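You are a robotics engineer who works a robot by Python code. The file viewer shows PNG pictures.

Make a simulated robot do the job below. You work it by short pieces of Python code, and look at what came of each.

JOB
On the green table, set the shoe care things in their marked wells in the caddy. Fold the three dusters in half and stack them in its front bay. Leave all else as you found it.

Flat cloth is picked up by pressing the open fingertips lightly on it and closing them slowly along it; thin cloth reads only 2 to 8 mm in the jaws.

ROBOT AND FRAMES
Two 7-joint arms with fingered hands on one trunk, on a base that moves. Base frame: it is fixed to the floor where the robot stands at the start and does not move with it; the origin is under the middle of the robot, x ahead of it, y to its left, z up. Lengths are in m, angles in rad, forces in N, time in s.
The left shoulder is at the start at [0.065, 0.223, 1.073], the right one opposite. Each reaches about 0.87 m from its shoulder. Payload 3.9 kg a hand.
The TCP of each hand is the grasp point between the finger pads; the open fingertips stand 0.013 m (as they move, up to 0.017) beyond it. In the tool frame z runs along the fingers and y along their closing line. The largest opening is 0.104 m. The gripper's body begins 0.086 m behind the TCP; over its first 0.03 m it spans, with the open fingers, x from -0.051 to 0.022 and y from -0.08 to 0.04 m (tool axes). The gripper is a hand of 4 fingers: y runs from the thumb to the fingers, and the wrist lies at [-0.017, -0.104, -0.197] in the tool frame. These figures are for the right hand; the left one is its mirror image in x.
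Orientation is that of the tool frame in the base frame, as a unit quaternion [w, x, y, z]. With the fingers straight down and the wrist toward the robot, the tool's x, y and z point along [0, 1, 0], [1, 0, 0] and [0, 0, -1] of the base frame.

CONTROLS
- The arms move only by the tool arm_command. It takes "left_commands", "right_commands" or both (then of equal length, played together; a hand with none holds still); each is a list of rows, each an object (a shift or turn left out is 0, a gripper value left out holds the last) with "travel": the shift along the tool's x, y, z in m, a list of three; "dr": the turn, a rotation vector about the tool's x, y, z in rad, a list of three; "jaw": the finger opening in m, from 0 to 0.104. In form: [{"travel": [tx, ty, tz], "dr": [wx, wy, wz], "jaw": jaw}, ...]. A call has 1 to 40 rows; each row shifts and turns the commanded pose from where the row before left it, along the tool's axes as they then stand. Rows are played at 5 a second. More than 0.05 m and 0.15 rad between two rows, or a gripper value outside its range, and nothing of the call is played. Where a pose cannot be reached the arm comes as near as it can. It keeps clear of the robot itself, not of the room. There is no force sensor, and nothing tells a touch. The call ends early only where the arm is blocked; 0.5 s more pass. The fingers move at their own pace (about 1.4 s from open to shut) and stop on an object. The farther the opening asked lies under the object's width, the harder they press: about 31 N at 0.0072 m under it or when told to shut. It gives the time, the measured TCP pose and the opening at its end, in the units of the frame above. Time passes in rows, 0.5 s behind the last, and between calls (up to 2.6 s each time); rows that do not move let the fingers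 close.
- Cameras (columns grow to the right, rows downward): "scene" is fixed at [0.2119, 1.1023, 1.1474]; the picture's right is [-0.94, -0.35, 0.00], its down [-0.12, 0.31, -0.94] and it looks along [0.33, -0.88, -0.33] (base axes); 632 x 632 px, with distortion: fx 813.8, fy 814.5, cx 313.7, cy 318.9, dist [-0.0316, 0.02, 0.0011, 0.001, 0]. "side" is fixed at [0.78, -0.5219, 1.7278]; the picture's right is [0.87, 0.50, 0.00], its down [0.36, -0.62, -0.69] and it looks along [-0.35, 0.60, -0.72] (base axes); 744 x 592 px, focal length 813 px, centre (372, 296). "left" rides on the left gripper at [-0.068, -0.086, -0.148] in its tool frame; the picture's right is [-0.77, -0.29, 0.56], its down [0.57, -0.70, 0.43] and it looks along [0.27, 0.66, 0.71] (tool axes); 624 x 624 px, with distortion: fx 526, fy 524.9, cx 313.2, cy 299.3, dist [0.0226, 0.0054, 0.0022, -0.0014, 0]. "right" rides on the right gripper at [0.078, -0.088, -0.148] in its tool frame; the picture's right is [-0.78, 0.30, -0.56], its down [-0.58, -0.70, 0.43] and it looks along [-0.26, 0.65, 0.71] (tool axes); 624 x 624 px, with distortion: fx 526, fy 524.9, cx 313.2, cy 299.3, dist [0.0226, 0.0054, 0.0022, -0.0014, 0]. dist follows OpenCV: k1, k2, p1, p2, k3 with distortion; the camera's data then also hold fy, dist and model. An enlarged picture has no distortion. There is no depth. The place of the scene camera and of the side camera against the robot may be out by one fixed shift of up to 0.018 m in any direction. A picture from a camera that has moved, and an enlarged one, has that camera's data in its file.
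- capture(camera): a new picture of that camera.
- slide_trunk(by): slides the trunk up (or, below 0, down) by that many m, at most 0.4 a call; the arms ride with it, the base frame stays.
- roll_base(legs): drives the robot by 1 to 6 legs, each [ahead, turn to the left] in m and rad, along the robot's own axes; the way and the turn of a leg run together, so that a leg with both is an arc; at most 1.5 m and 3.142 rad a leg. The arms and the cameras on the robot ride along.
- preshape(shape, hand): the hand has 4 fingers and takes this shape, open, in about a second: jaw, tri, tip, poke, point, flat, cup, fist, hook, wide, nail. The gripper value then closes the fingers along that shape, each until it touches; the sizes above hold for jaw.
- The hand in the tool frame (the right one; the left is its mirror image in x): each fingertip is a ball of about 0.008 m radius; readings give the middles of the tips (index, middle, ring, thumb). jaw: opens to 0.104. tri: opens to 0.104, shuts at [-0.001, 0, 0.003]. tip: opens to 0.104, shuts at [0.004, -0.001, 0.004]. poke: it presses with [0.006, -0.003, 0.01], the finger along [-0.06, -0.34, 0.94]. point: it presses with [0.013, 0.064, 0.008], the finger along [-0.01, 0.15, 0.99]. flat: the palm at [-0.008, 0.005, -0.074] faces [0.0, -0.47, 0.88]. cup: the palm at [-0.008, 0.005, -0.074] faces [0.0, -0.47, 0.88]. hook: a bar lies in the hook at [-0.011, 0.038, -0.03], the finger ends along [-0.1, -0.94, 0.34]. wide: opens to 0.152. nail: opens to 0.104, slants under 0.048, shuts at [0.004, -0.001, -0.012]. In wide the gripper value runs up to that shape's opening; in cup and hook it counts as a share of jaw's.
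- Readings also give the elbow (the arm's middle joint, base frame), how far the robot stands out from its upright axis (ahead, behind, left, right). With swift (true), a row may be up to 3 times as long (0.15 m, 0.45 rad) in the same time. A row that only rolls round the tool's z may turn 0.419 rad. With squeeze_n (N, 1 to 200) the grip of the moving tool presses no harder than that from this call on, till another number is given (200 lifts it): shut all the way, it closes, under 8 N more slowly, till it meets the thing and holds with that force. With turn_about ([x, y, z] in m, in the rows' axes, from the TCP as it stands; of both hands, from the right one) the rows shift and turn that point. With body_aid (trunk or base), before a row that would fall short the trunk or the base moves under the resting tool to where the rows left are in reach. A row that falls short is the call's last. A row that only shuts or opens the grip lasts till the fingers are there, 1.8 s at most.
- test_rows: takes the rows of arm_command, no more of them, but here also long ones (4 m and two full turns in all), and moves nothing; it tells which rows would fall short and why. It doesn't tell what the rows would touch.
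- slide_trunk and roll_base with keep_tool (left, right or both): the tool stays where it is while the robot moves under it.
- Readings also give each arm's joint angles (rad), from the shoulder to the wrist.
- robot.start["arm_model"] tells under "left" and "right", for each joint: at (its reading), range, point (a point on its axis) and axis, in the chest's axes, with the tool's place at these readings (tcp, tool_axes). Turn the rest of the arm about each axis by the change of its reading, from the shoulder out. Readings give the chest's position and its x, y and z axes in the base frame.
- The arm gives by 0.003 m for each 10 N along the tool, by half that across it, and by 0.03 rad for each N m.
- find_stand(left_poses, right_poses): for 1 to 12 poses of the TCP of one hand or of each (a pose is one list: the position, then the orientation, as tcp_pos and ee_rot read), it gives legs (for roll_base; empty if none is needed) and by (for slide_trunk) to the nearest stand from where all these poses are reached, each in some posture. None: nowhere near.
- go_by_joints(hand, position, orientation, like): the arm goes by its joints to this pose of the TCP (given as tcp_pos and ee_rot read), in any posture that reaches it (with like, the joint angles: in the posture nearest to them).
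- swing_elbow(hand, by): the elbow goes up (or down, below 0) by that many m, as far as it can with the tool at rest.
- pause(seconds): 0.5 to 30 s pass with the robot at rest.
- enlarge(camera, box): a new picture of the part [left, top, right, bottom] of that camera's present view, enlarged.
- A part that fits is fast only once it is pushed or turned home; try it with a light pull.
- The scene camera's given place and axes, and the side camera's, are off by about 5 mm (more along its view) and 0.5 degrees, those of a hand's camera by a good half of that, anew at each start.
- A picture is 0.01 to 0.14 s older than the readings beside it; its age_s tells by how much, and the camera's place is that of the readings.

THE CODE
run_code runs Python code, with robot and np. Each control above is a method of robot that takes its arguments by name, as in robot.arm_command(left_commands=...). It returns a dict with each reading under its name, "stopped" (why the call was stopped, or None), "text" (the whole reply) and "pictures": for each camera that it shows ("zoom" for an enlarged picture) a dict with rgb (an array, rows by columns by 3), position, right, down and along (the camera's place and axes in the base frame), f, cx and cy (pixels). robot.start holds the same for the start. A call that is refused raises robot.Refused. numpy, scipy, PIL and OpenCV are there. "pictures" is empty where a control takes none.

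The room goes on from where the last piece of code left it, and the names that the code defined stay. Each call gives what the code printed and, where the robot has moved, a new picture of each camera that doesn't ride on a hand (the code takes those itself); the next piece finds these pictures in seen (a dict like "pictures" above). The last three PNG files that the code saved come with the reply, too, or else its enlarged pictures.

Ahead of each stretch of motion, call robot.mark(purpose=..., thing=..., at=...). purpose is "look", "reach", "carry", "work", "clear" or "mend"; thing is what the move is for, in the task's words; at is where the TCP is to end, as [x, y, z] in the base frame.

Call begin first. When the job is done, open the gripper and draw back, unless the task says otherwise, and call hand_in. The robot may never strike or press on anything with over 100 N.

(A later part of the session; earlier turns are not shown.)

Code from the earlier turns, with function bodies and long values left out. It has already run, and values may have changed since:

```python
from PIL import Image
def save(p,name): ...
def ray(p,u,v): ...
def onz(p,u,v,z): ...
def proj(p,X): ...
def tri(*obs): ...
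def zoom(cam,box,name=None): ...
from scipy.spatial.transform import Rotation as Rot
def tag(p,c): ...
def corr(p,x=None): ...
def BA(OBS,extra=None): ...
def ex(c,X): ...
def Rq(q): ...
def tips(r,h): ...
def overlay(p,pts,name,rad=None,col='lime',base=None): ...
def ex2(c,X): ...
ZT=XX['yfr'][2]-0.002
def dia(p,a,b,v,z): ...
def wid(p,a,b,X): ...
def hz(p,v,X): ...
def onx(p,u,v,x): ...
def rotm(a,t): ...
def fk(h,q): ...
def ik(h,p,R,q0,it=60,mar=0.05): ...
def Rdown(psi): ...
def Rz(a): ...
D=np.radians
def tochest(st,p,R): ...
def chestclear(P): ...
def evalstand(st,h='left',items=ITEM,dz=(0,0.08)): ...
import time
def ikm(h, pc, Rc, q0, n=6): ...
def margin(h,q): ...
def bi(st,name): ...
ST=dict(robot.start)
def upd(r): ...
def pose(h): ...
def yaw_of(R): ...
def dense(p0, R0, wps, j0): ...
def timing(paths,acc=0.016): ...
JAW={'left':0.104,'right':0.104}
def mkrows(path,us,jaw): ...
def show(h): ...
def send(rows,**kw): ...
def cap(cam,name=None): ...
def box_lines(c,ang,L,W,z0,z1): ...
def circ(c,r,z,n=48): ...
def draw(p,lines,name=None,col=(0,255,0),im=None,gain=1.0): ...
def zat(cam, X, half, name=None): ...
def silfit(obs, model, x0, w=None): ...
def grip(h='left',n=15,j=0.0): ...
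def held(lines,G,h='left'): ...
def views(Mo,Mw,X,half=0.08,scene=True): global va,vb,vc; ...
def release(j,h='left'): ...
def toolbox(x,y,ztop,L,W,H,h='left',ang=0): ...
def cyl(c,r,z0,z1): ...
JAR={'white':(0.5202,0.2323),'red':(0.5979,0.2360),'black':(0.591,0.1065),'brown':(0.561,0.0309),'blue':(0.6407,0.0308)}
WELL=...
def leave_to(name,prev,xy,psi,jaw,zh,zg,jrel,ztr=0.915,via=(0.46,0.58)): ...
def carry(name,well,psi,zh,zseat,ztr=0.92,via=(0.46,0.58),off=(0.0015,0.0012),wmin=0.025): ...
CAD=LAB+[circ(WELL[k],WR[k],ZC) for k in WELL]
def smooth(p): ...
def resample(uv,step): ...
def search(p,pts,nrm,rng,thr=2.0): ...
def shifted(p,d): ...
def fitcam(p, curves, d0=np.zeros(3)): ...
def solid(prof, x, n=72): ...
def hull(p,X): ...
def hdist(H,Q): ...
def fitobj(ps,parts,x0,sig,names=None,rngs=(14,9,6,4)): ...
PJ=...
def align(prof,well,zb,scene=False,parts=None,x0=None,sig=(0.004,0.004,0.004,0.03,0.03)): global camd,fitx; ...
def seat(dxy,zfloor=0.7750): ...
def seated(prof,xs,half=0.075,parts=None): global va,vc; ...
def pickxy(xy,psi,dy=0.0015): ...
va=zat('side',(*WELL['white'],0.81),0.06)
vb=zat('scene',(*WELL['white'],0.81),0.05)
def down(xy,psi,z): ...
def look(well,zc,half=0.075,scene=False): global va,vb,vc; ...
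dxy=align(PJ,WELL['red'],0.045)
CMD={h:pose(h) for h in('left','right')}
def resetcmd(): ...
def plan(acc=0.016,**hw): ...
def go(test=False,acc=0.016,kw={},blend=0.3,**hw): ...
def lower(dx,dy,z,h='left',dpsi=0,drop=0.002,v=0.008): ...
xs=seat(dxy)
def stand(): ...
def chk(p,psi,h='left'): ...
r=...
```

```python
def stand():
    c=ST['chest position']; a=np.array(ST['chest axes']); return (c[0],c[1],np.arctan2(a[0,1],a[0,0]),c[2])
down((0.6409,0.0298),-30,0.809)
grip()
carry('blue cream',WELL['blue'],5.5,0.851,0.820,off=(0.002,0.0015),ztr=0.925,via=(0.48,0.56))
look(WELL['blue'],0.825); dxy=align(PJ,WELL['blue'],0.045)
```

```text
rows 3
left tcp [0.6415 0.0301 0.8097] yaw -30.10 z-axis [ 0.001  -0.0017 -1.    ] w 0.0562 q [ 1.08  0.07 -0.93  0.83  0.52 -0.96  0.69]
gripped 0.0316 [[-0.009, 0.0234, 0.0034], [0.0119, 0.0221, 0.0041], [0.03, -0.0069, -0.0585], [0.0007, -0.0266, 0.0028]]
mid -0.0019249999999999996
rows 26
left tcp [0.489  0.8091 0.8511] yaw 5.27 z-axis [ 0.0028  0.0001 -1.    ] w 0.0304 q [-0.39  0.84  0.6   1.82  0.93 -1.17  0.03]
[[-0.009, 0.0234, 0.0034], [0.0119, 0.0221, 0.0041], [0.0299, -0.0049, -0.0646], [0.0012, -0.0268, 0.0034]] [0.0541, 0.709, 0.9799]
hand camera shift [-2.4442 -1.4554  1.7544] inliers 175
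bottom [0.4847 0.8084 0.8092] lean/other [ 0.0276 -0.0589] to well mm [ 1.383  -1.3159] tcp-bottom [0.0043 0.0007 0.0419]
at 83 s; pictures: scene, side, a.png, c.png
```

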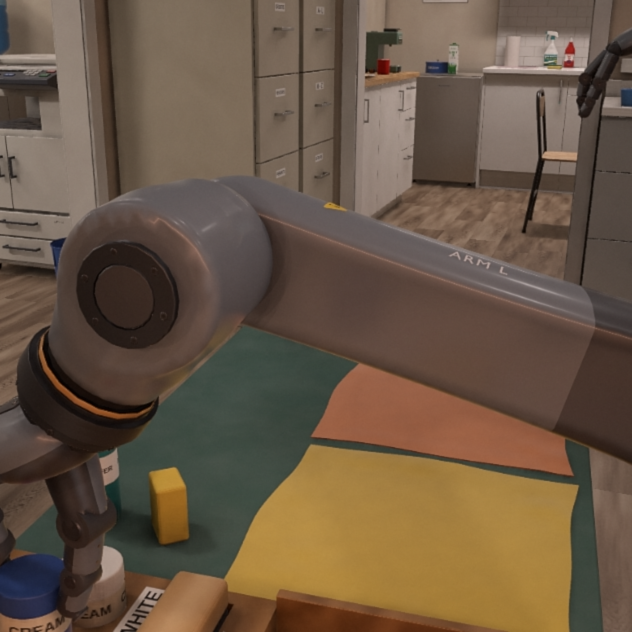

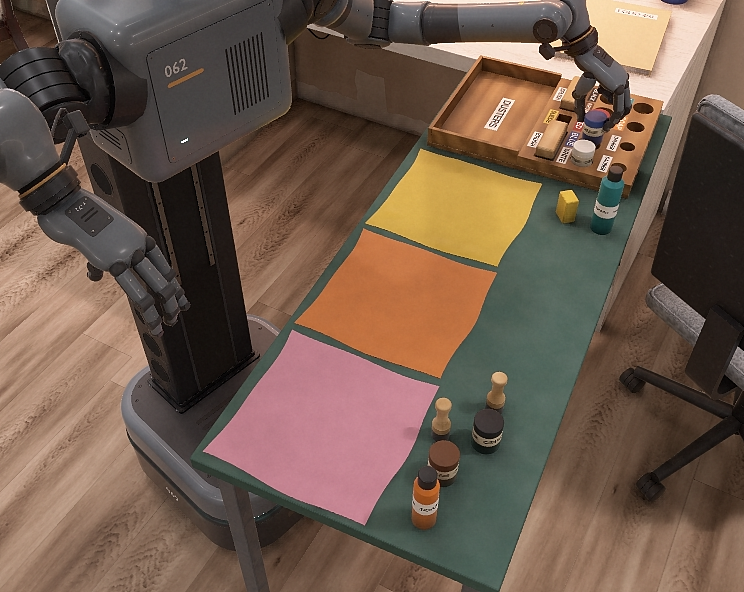

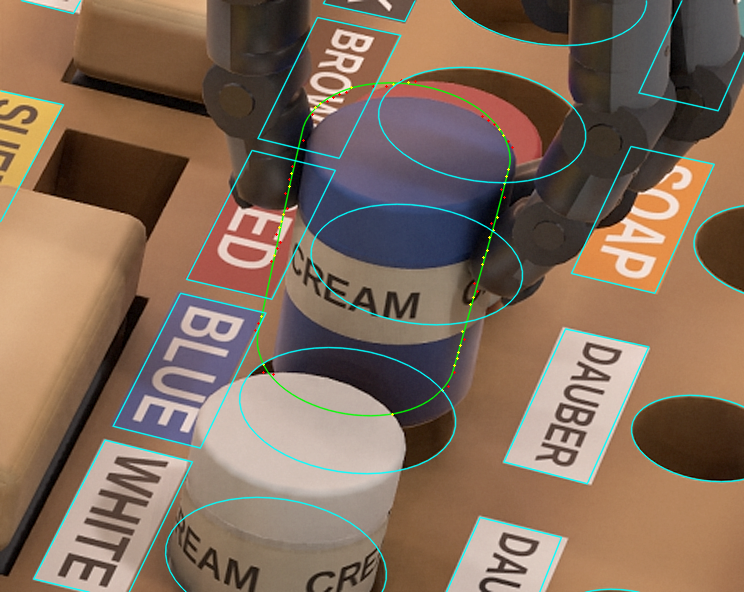

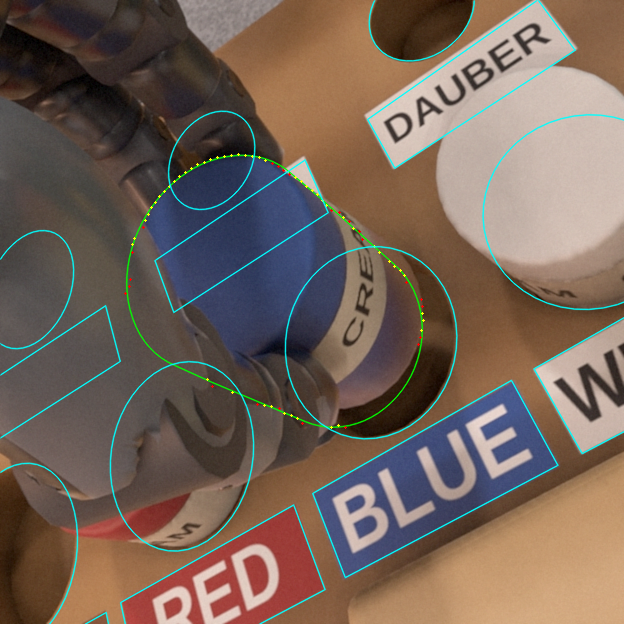

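```python
def score(ps,parts,x):
    sc=0
    for p in ps:
        Hs=[hull(p,X) for X in parts(x)]
        for i,H in enumerate(Hs):
            pts,n,_=resample(H,5); E,ok=search(p,pts,n,3); 
            for j,H2 in enumerate(Hs):
                if j!=i: ok&=hdist(H2,pts)>2
            sc+=(ok&(np.linalg.norm(E-pts,axis=1)<=1.0)).sum()
    return sc
def align(prof,well,zb,scene=False,parts=None,x0=None,sig=(0.004,0.004,0.004,0.05,0.05),n=14,hg=None):
    global fitx,camd
    pc=corr(vc); best=max([fitcam(pc,CAD,d0) for d0 in ([0,0,0],[-.0025,-.0015,.002])],key=lambda t:t[1]); camd,ni=best
    pc=shifted(pc,camd); print('hand camera shift',camd*1000,'inliers',ni)
    p,R=pose('left'); parts=parts or (lambda x:[solid(prof,x)])
    if x0 is None: x0=np.r_[p[:2]+camd[:2],p[2]-zb+camd[2]*0.5,0,0]
    ps=[corr(va),pc]+([corr(vb)] if scene else []); rng=np.random.default_rng(0); out=[]
    for k in range(n):
        xi=np.array(x0,float)
        if k:
            l=rng.normal(0,0.035,2); xi[:3]+=rng.normal(0,0.0012,3); xi[3:5]+=l; xi[:2]-=l*zb*0.9
        x,ims=fitobj(ps,parts,xi,np.array(sig),rngs=(10,7,5,4)); out.append((score(ps,parts,x),k,x,ims))
    out.sort(key=lambda t:-t[0]); print([(o[0],np.round((np.array(well)-o[2][:2])*1000,1).tolist()) for o in out[:5]])
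    _,_,fitx,ims=out[0]
    for im,q,nm in zip(ims,ps,('a.png','c.png','b.png')): draw(q,CAD,nm,(0,255,255),im)
    print('bottom',fitx[:3],'lean/other',fitx[3:],'to well mm',(np.array(well)-fitx[:2])*1000,'tcp-bottom',p-fitx[:3])
    return np.array(well)-fitx[:2]
t=time.time(); dxy=align(PJ,WELL['blue'],0.045); print(time.time()-t)
```

```text
hand camera shift [-2.4442 -1.4554  1.7544] inliers 175
[(np.int64(253), [-3.0, -0.4]), (np.int64(253), [-3.0, -0.4]), (np.int64(252), [-3.0, -0.4]), (np.int64(252), [-3.1, -0.4]), (np.int64(252), [-3.0, -0.4])]
bottom [0.4891 0.8075 0.8068] lean/other [-0.0339 -0.0158] to well mm [-3.0367 -0.3922] tcp-bottom [-0.0001  0.0016  0.0443]
2.8161582946777344
at 83 s; pictures: a.png, c.png
```

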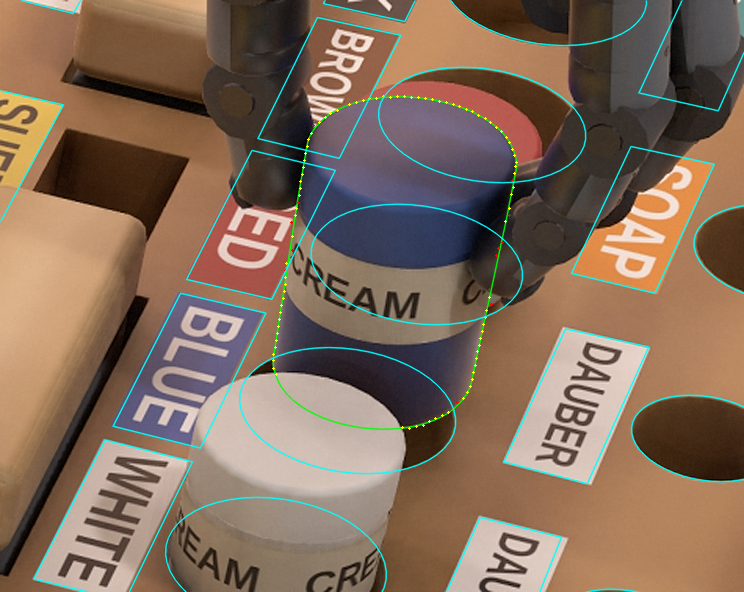

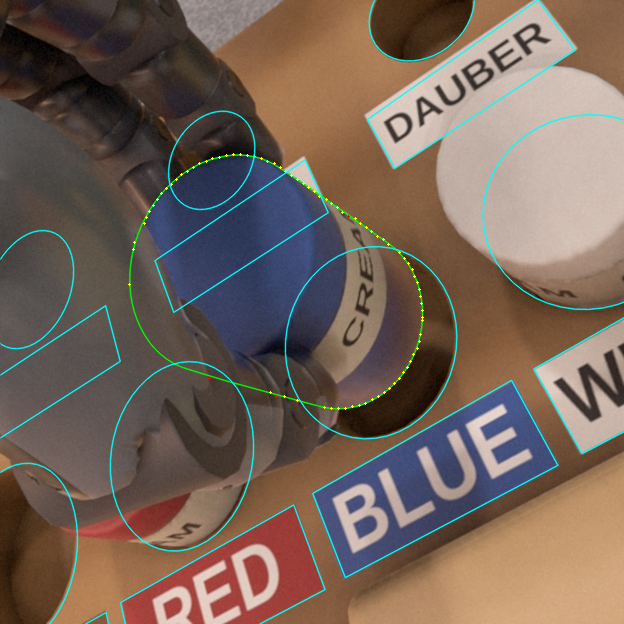

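```python
xs=seat(dxy); print(xs); seated(PJ,xs)
```

```text
rows 5
left tcp [0.4866 0.8085 0.8204] yaw 5.27 z-axis [ 0.0042  0.0016 -1.    ] w 0.0304 q [-0.39  0.8   0.56  1.79  0.9  -1.11  0.01]
[[-0.009, 0.0234, 0.0034], [0.0119, 0.0221, 0.0041], [0.0299, -0.0049, -0.0646], [0.0, -0.0267, 0.0026]]
[ 0.4867  0.8069  0.7761 -0.0339 -0.0158]
at 84 s; pictures: scene, side, a.png, c.png
```

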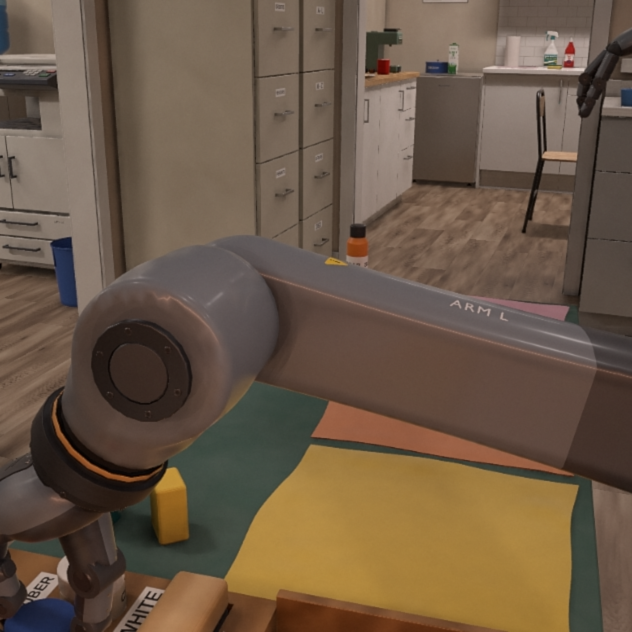

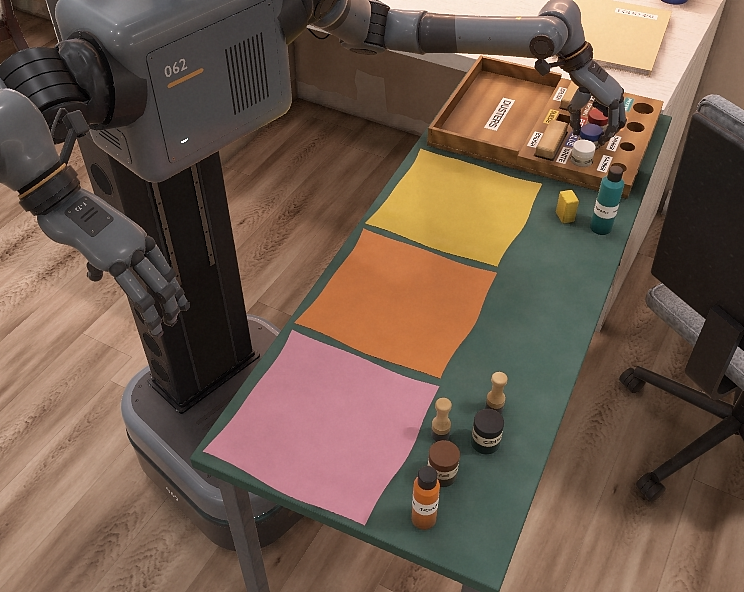

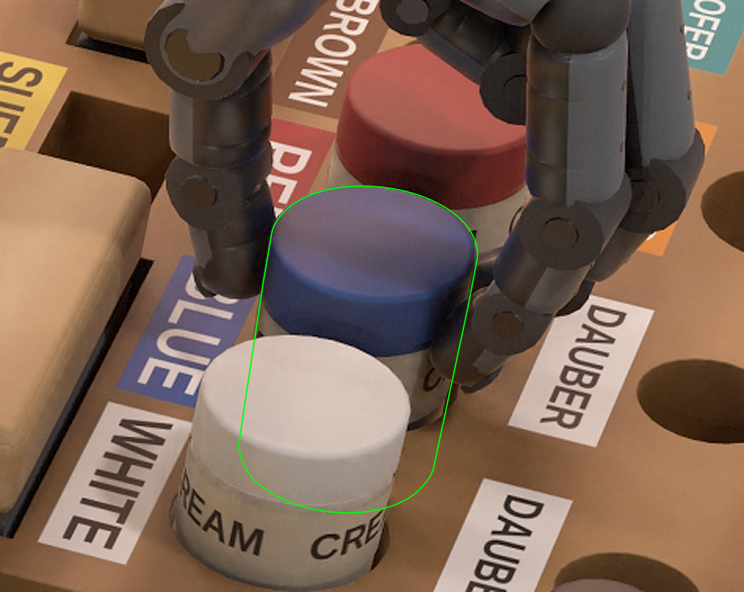

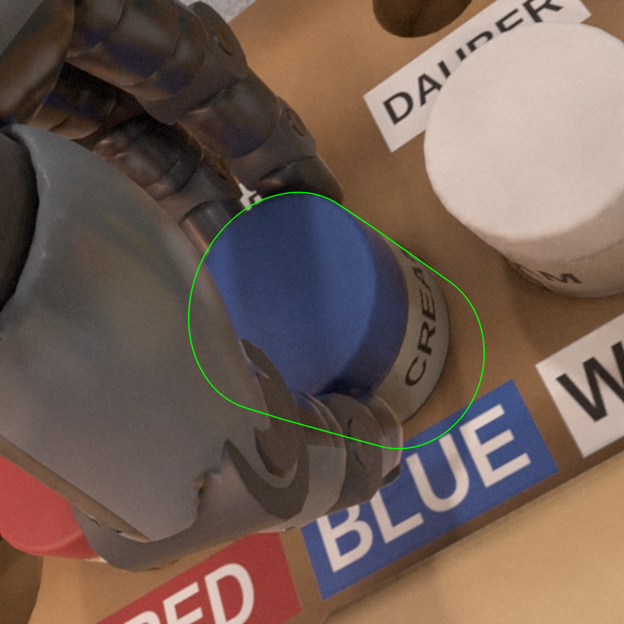

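```python
DA=(0.5774,0.166); DB=(0.5304,0.0878)
PD=[[(0.0115,0),(0.0124,0.001),(0.0124,0.018),(0.013,0.0182),(0.013,0.029),(0.008,0.035)],[(0.0079,0.033),(0.0079,0.064)],[(0.008,0.062),(0.0103,0.065),(0.0106,0.068),(0.0106,0.072),(0.0098,0.0745),(0.007,0.076)]]
dparts=lambda x:[solid(pr,x) for pr in PD]
leave_to('dauber','blue cream',DA,-10,0.040,0.866,0.821,0.050,via=(0.48,0.56))
JAR.pop('blue')
def standing(parts,xy,zc=0.80,half=0.07,cams=('side','scene')):
    global va,vb,vc
    X=(xy[0],xy[1],zc); va=zat('side',X,half); vb=zat('scene',X,half); vc=zat('left',X,half)
    sig=np.array([.004,.004,.0005,.002,.002]); x0=np.r_[xy,0.7638,0,0]
    x,ims=fitobj([corr(dict(side=va,scene=vb)[c]) for c in cams],parts,x0,sig); print('fixed cameras',x)
    for im,nm in zip(ims,('a.png','b.png')): Image.fromarray(im).save(nm)
    sig[2]=0.0003; x2,ims=fitobj([corr(vc)],parts,x,sig); print('hand camera',x2); Image.fromarray(ims[0]).save('c.png')
    return x,x2
x,x2=standing(dparts,DA)
```

```text
rows 20
left tcp [0.5788 0.1657 0.8656] yaw -9.66 z-axis [-0.0028  0.0002 -1.    ] w 0.0398 q [ 0.75  0.45 -0.83  1.68  0.3  -1.49  1.08]
elbow [0.3151, 0.495, 0.9739]
fixed cameras [ 0.5779  0.1658  0.7638 -0.003   0.0075]
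hand camera [ 0.5779  0.1634  0.7669 -0.0019  0.0083]
at 90 s; pictures: scene, side, a.png, b.png, c.png
```

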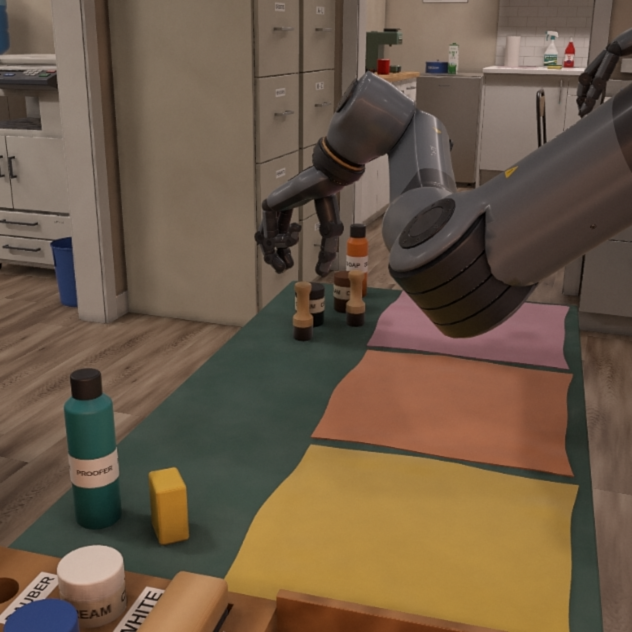

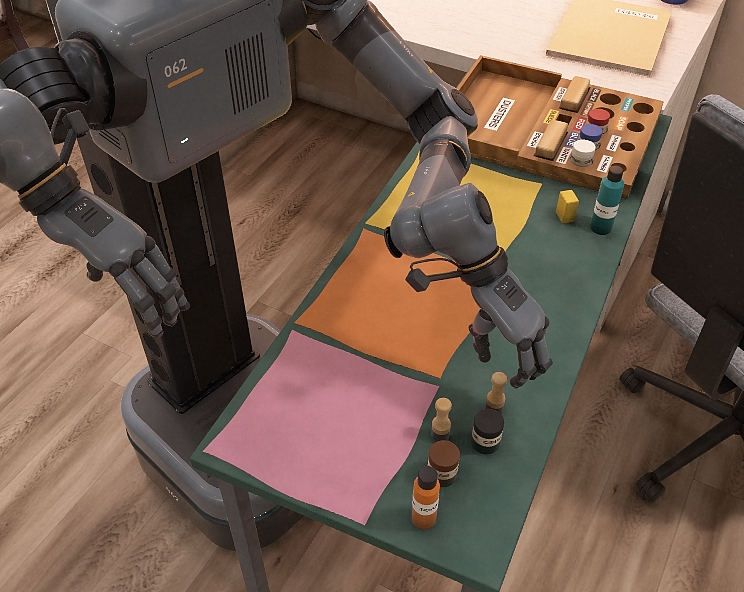

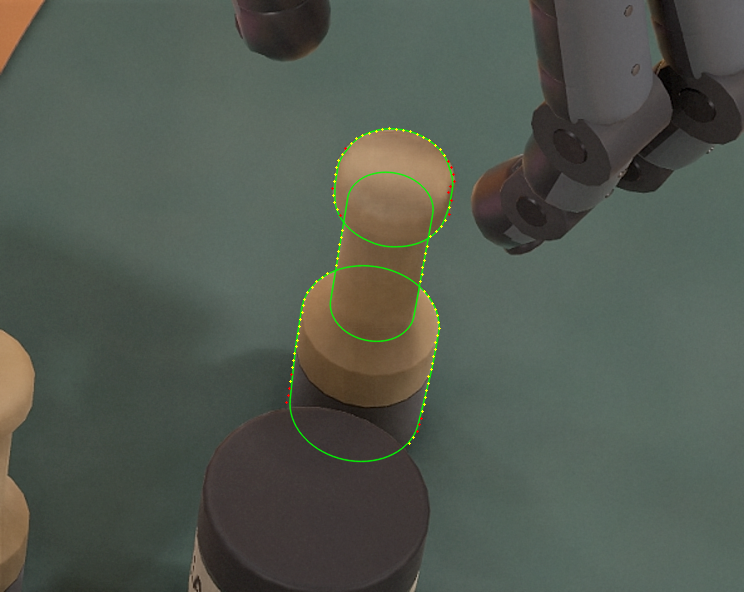

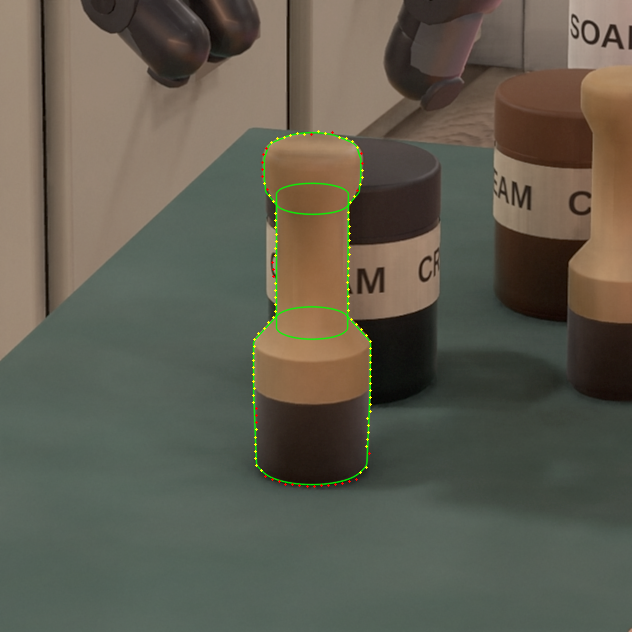

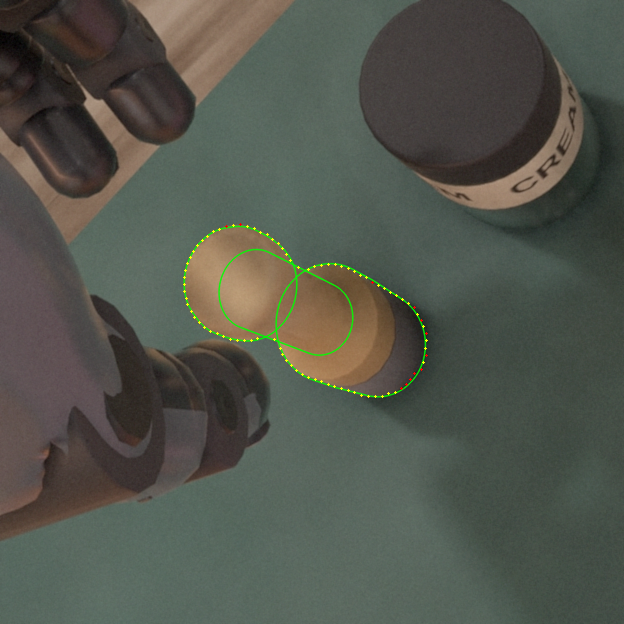

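```python
down((0.5780,0.1638),-10,0.821)
grip(n=12)
carry('dauber',WELL['d2'],5.5,0.864,0.832,off=(0.002,0.0015),ztr=0.93,via=(0.49,0.56),wmin=0.004)
look(WELL['d2'],0.835); dxy=align(None,WELL['d2'],0.057,parts=dparts)
```

```text
rows 4
left tcp [0.5788 0.1636 0.8206] yaw -9.66 z-axis [-0.0028  0.0002 -1.    ] w 0.0398 q [ 0.71  0.43 -0.88  1.61  0.25 -1.39  1.1 ]
gripped 0.0084 [[-0.0074, 0.0101, 0.0035], [0.0109, 0.0089, 0.0036], [0.0304, -0.007, -0.0541], [-0.0003, -0.0164, 0.0029]]
mid -0.003450000000000001
rows 22
left tcp [0.5558 0.8359 0.8634] yaw 5.51 z-axis [ 0.  0. -1.] w 0.006 q [-0.14  0.97  0.48  1.52  0.96 -1.16 -0.03]
[[-0.0076, 0.0089, 0.0042], [0.0108, 0.0086, 0.0043], [0.0299, -0.0051, -0.0634], [0.0003, -0.0141, 0.0031]] [0.1271, 0.7161, 0.999]
hand camera shift [-2.8271 -1.5635  1.3154] inliers 110
[(np.int64(188), [-0.6, -0.2]), (np.int64(187), [-0.6, -0.2]), (np.int64(186), [-0.5, -0.2]), (np.int64(184), [-0.5, -0.2]), (np.int64(184), [-0.5, -0.2])]
bottom [0.5534 0.8343 0.807 ] lean/other [0.0197 0.0312] to well mm [-0.5517 -0.1879] tcp-bottom [0.0024 0.0016 0.0564]
at 98 s; pictures: scene, side, a.png, c.png
```

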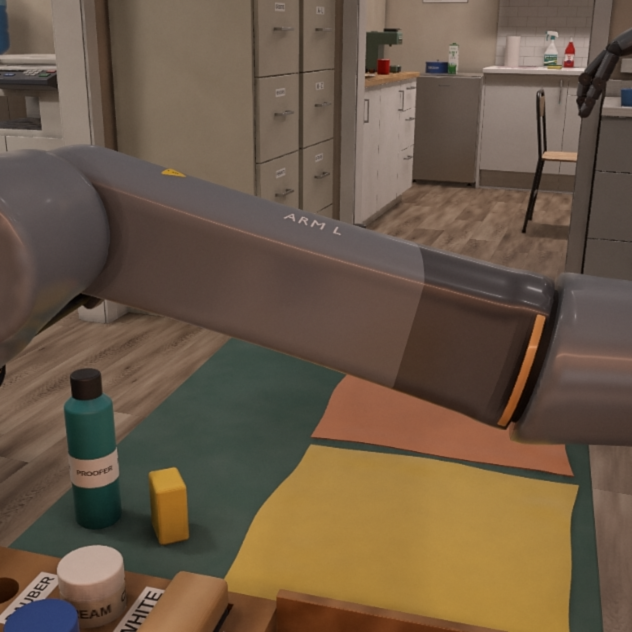

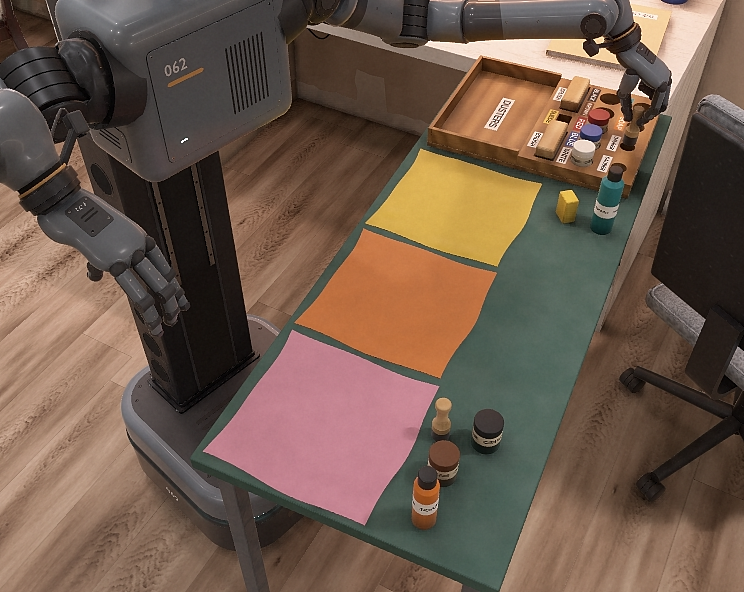

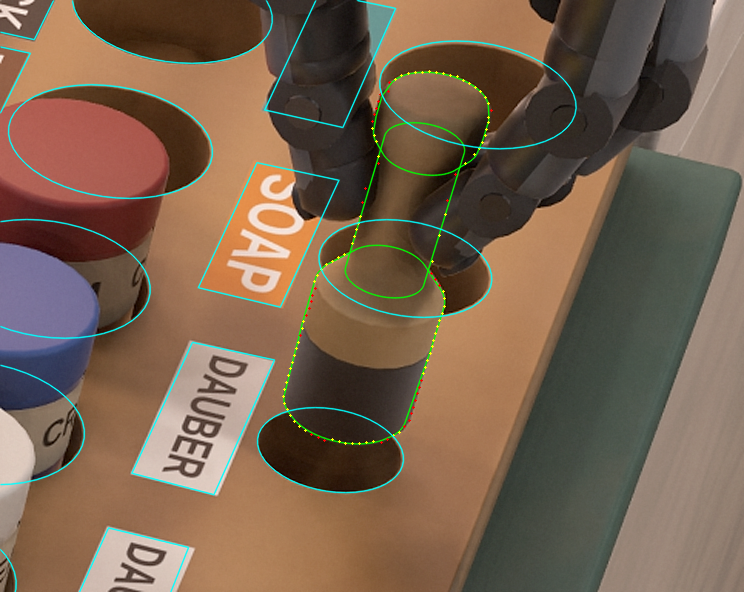

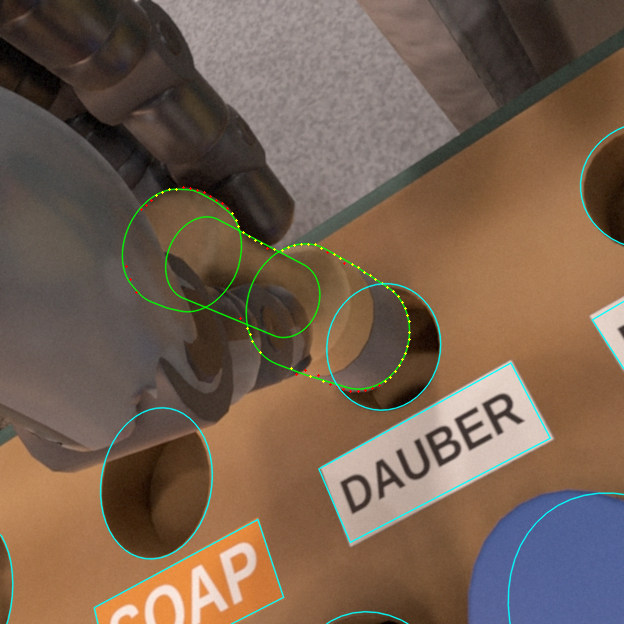

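```python
xs=seat(dxy); print(xs); seated(None,xs,parts=dparts)
```

```text
rows 5
left tcp [0.556  0.8355 0.8324] yaw 5.51 z-axis [ 0.0013  0.0015 -1.    ] w 0.006 q [-0.14  0.93  0.45  1.48  0.94 -1.1  -0.05]
[[-0.0076, 0.0089, 0.0042], [0.0108, 0.0086, 0.0043], [0.0299, -0.0051, -0.0634], [0.0003, -0.0141, 0.0031]]
[0.5536 0.8339 0.776  0.0197 0.0312]
at 100 s; pictures: scene, side, a.png, c.png
```

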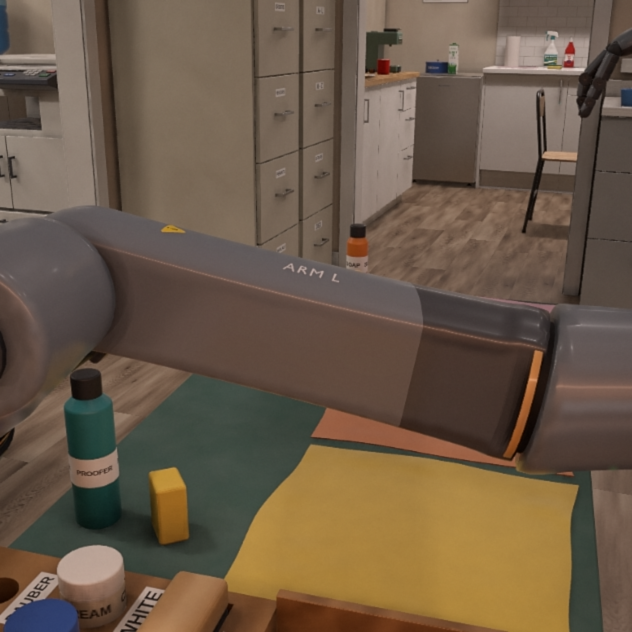

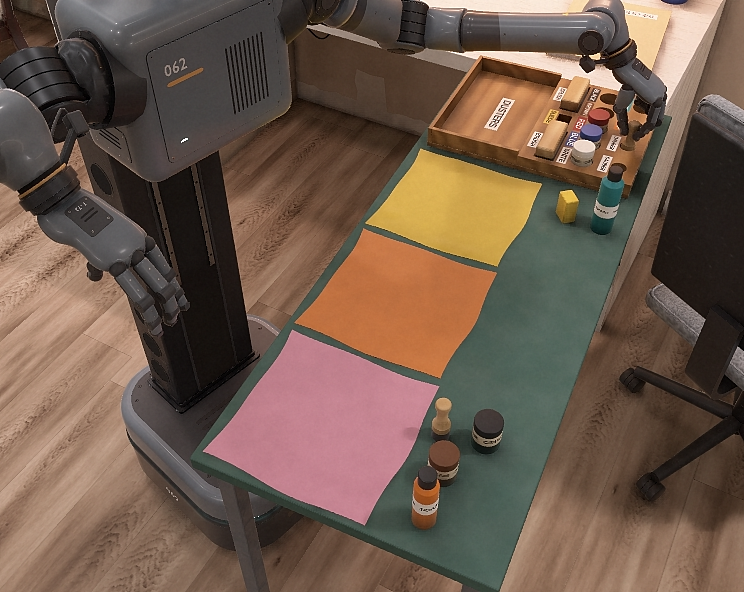

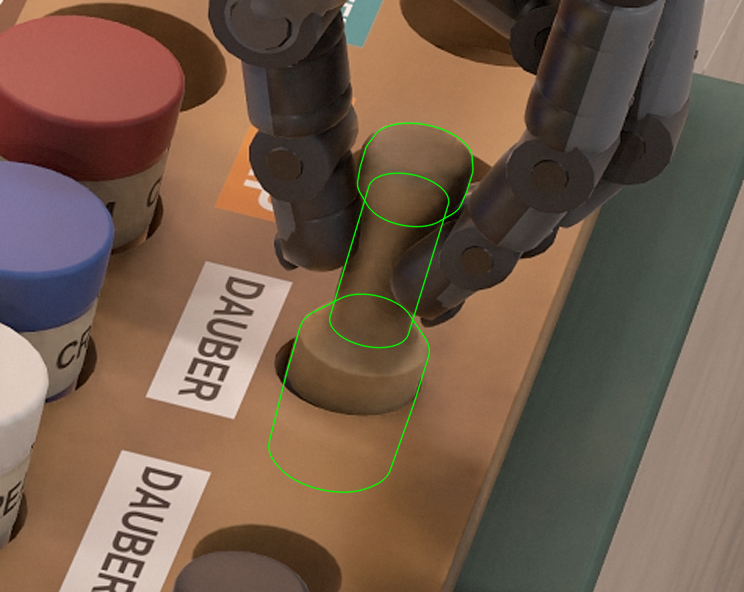

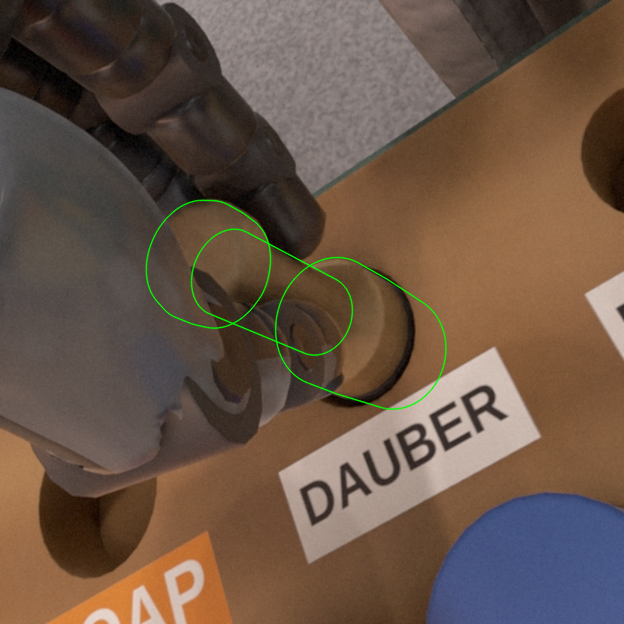

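```python
leave_to('black cream','dauber',JAR['black'],-25,0.056,0.853,0.809,0.036,ztr=0.925,via=(0.49,0.56))
jparts=lambda x:[solid(PJ,x)]
x,x2=standing(jparts,JAR['black'])
```

```text
rows 23
left tcp [0.5907 0.1066 0.8525] yaw -25.01 z-axis [ 0.004   0.0049 -1.    ] w 0.055 q [ 0.84  0.35 -0.86  1.49  0.39 -1.29  0.84]
elbow [0.324, 0.459, 0.985]
fixed cameras [ 0.5912  0.1055  0.7633 -0.0104  0.0504]
hand camera [ 0.593   0.1064  0.7629 -0.0093 -0.0098]
at 106 s; pictures: scene, side, a.png, b.png, c.png
```

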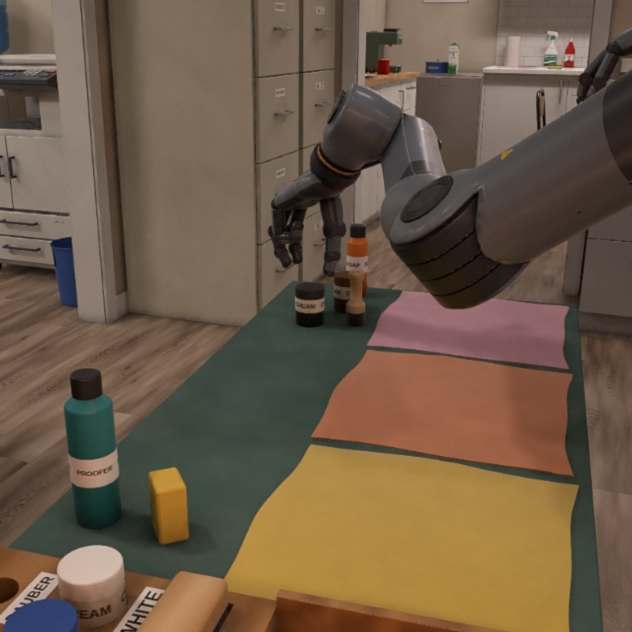

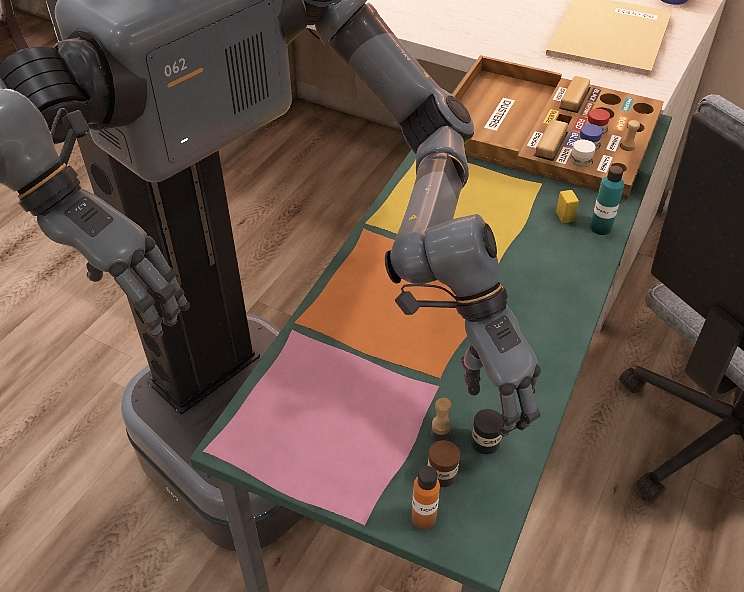

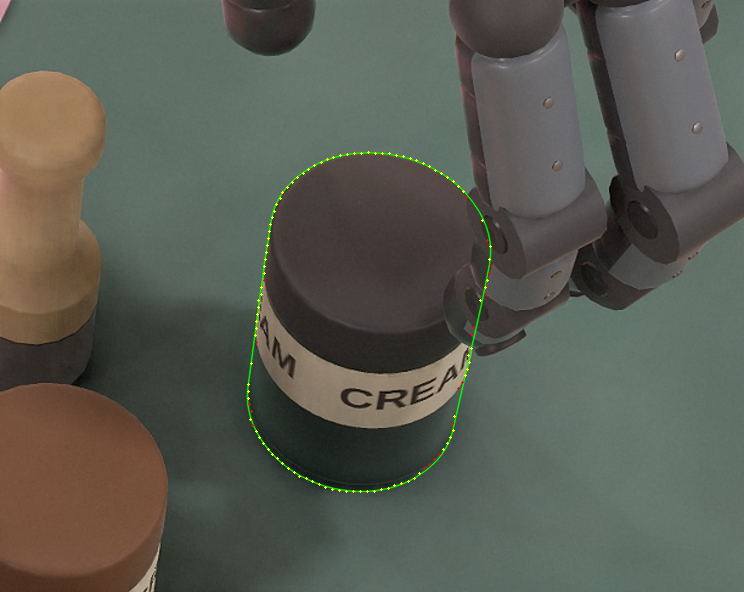

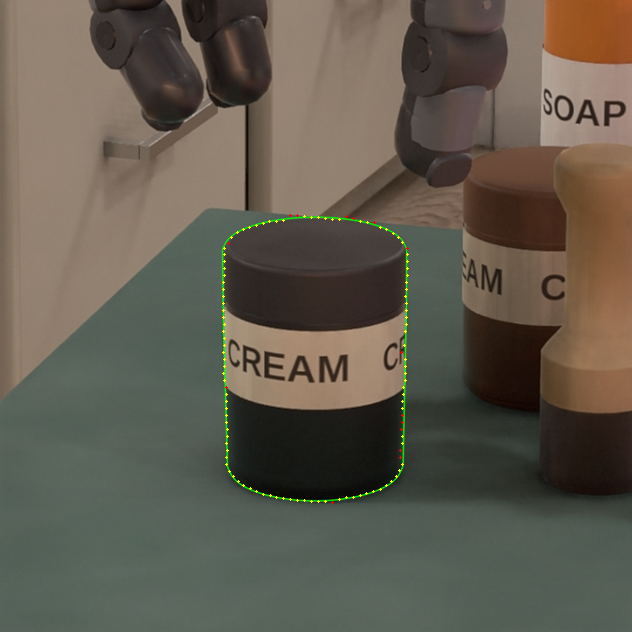

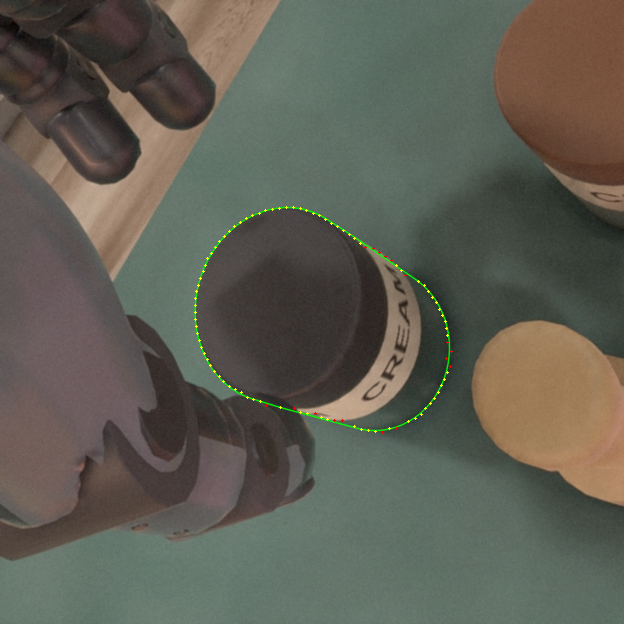

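```python
down((0.5915,0.1058),-25,0.809)
grip(n=15)
carry('black cream',WELL['black'],8,0.851,0.820,off=(0.0012,0.0022),ztr=0.925,via=(0.48,0.58))
look(WELL['black'],0.825); dxy=align(PJ,WELL['black'],0.045)
```

```text
rows 4
left tcp [0.5915 0.1051 0.81  ] yaw -25.01 z-axis [ 0.004   0.0049 -1.    ] w 0.055 q [ 0.8   0.32 -0.9   1.41  0.34 -1.2   0.86]
gripped 0.0332 [[-0.0092, 0.0241, 0.0037], [0.0115, 0.0243, 0.004], [0.0296, -0.0067, -0.0592], [0.0005, -0.0264, 0.0029]]
mid -0.0011000000000000003
rows 27
left tcp [0.4727 0.9799 0.8479] yaw 7.87 z-axis [-0.0011 -0.0043 -1.    ] w 0.0328 q [-0.19  1.05  0.7   1.12  1.17 -1.15 -0.46]
[[-0.0091, 0.0233, 0.003], [0.0108, 0.0234, 0.0041], [0.0307, -0.0049, -0.0638], [0.0005, -0.0264, 0.0029]] [0.1199, 0.7319, 1.0239]
hand camera shift [-2.8478 -2.6307  2.6051] inliers 149
[(np.int64(251), [-2.1, -1.1]), (np.int64(251), [-2.1, -1.1]), (np.int64(251), [-2.1, -1.1]), (np.int64(251), [-2.1, -1.1]), (np.int64(250), [-2.1, -1.1])]
bottom [0.4726 0.9781 0.8042] lean/other [-0.0268  0.0208] to well mm [-2.1262 -1.0993] tcp-bottom [0.0001 0.0018 0.0437]
at 115 s; pictures: scene, side, a.png, c.png
```

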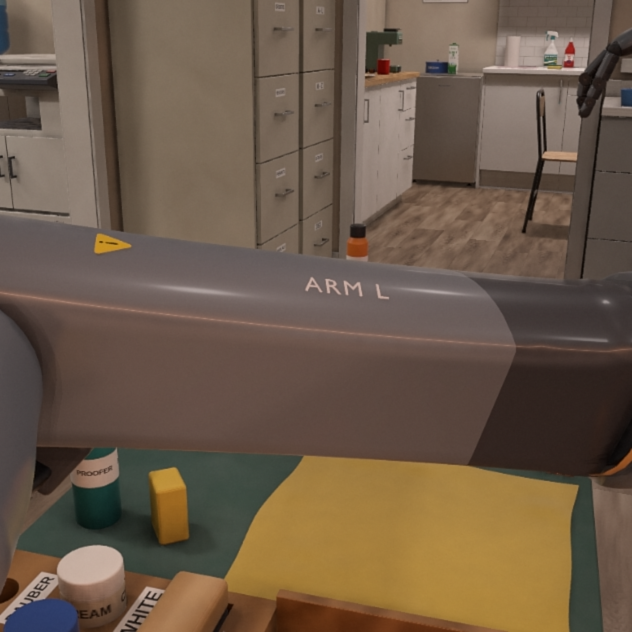

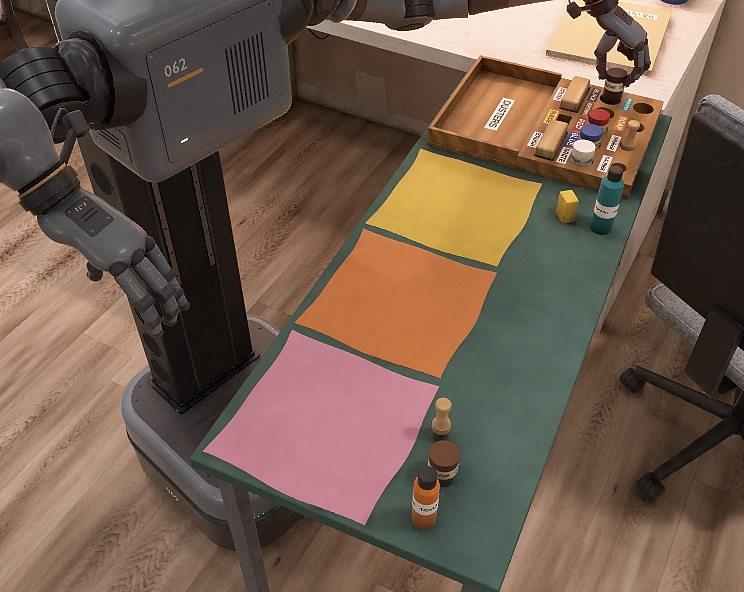

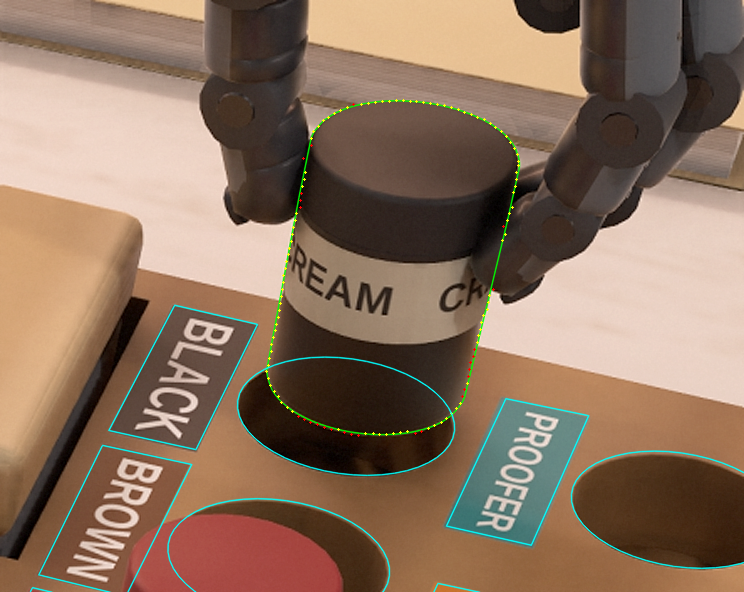

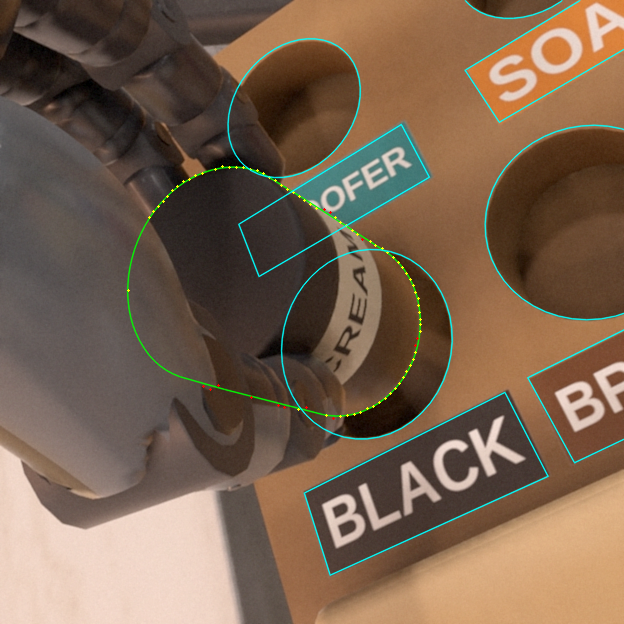

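```python
xs=seat(dxy); print(xs); seated(PJ,xs)
```

```text
rows 5
left tcp [0.4708 0.9787 0.8194] yaw 7.87 z-axis [ 0.0002 -0.0028 -1.    ] w 0.0328 q [-0.19  1.03  0.66  1.09  1.18 -1.09 -0.48]
[[-0.0091, 0.0233, 0.003], [0.0108, 0.0234, 0.0041], [0.0307, -0.0049, -0.0638], [0.0005, -0.0264, 0.0029]]
[ 0.4707  0.9769  0.7757 -0.0268  0.0208]
at 117 s; pictures: scene, side, a.png, c.png
```

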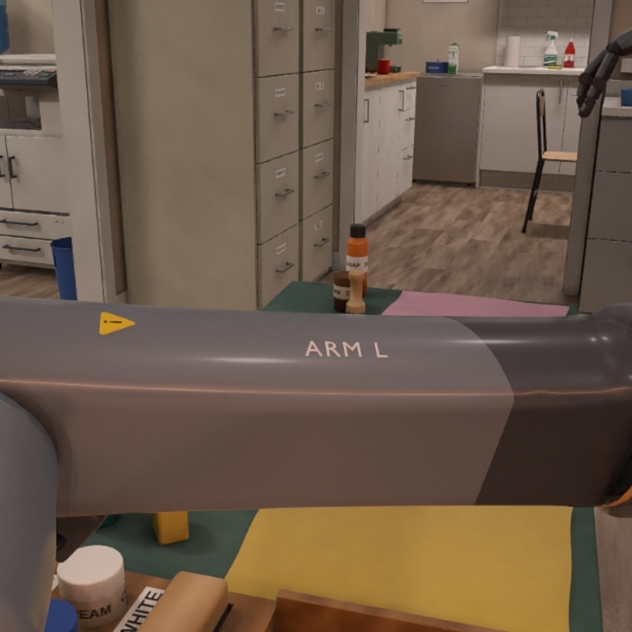

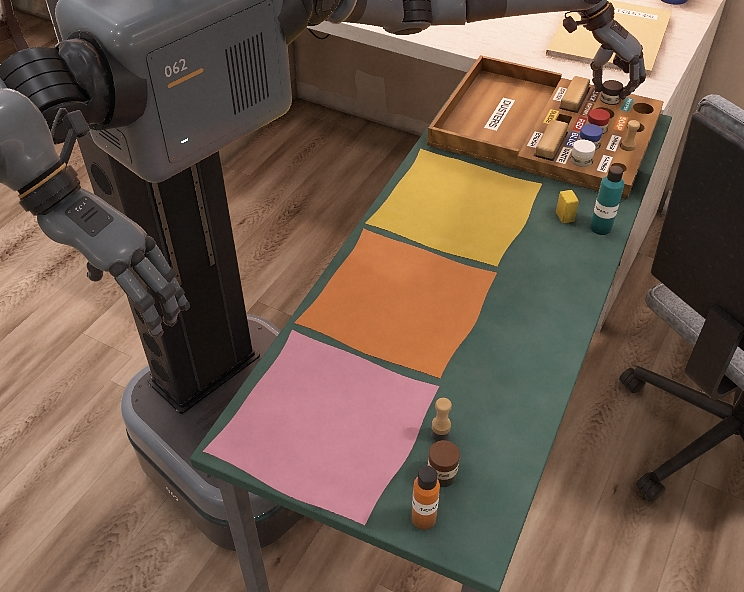

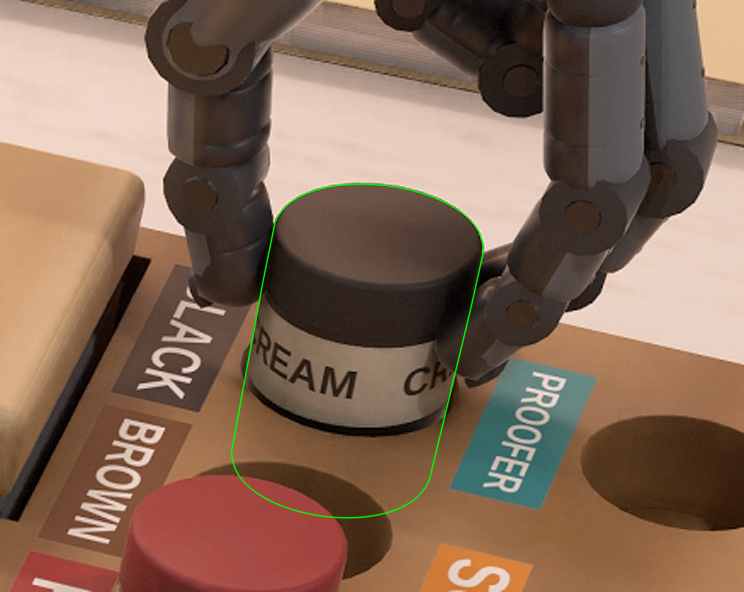

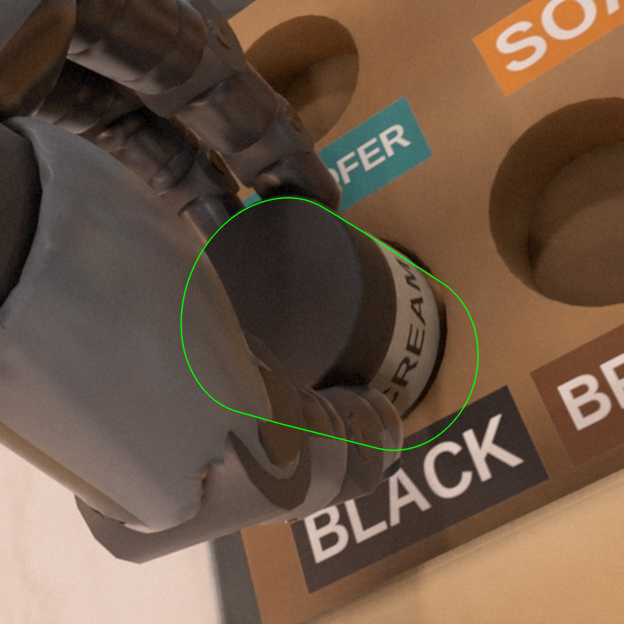

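```python
leave_to('second dauber','black cream',DB,-3,0.040,0.866,0.821,0.050,ztr=0.915,via=(0.47,0.56))
x,x2=standing(dparts,DB)
```

```text
rows 25
left tcp [0.531  0.0878 0.8656] yaw -3.08 z-axis [-0.0015 -0.0014 -1.    ] w 0.0398 q [ 0.85  0.26 -0.96  1.58  0.23 -1.62  1.32]
elbow [0.3171, 0.4312, 0.9791]
fixed cameras [ 0.5307  0.0869  0.7637 -0.0043  0.0137]
hand camera [ 0.5314  0.0854  0.7647 -0.0021  0.0062]
at 123 s; pictures: scene, side, a.png, b.png, c.png
```

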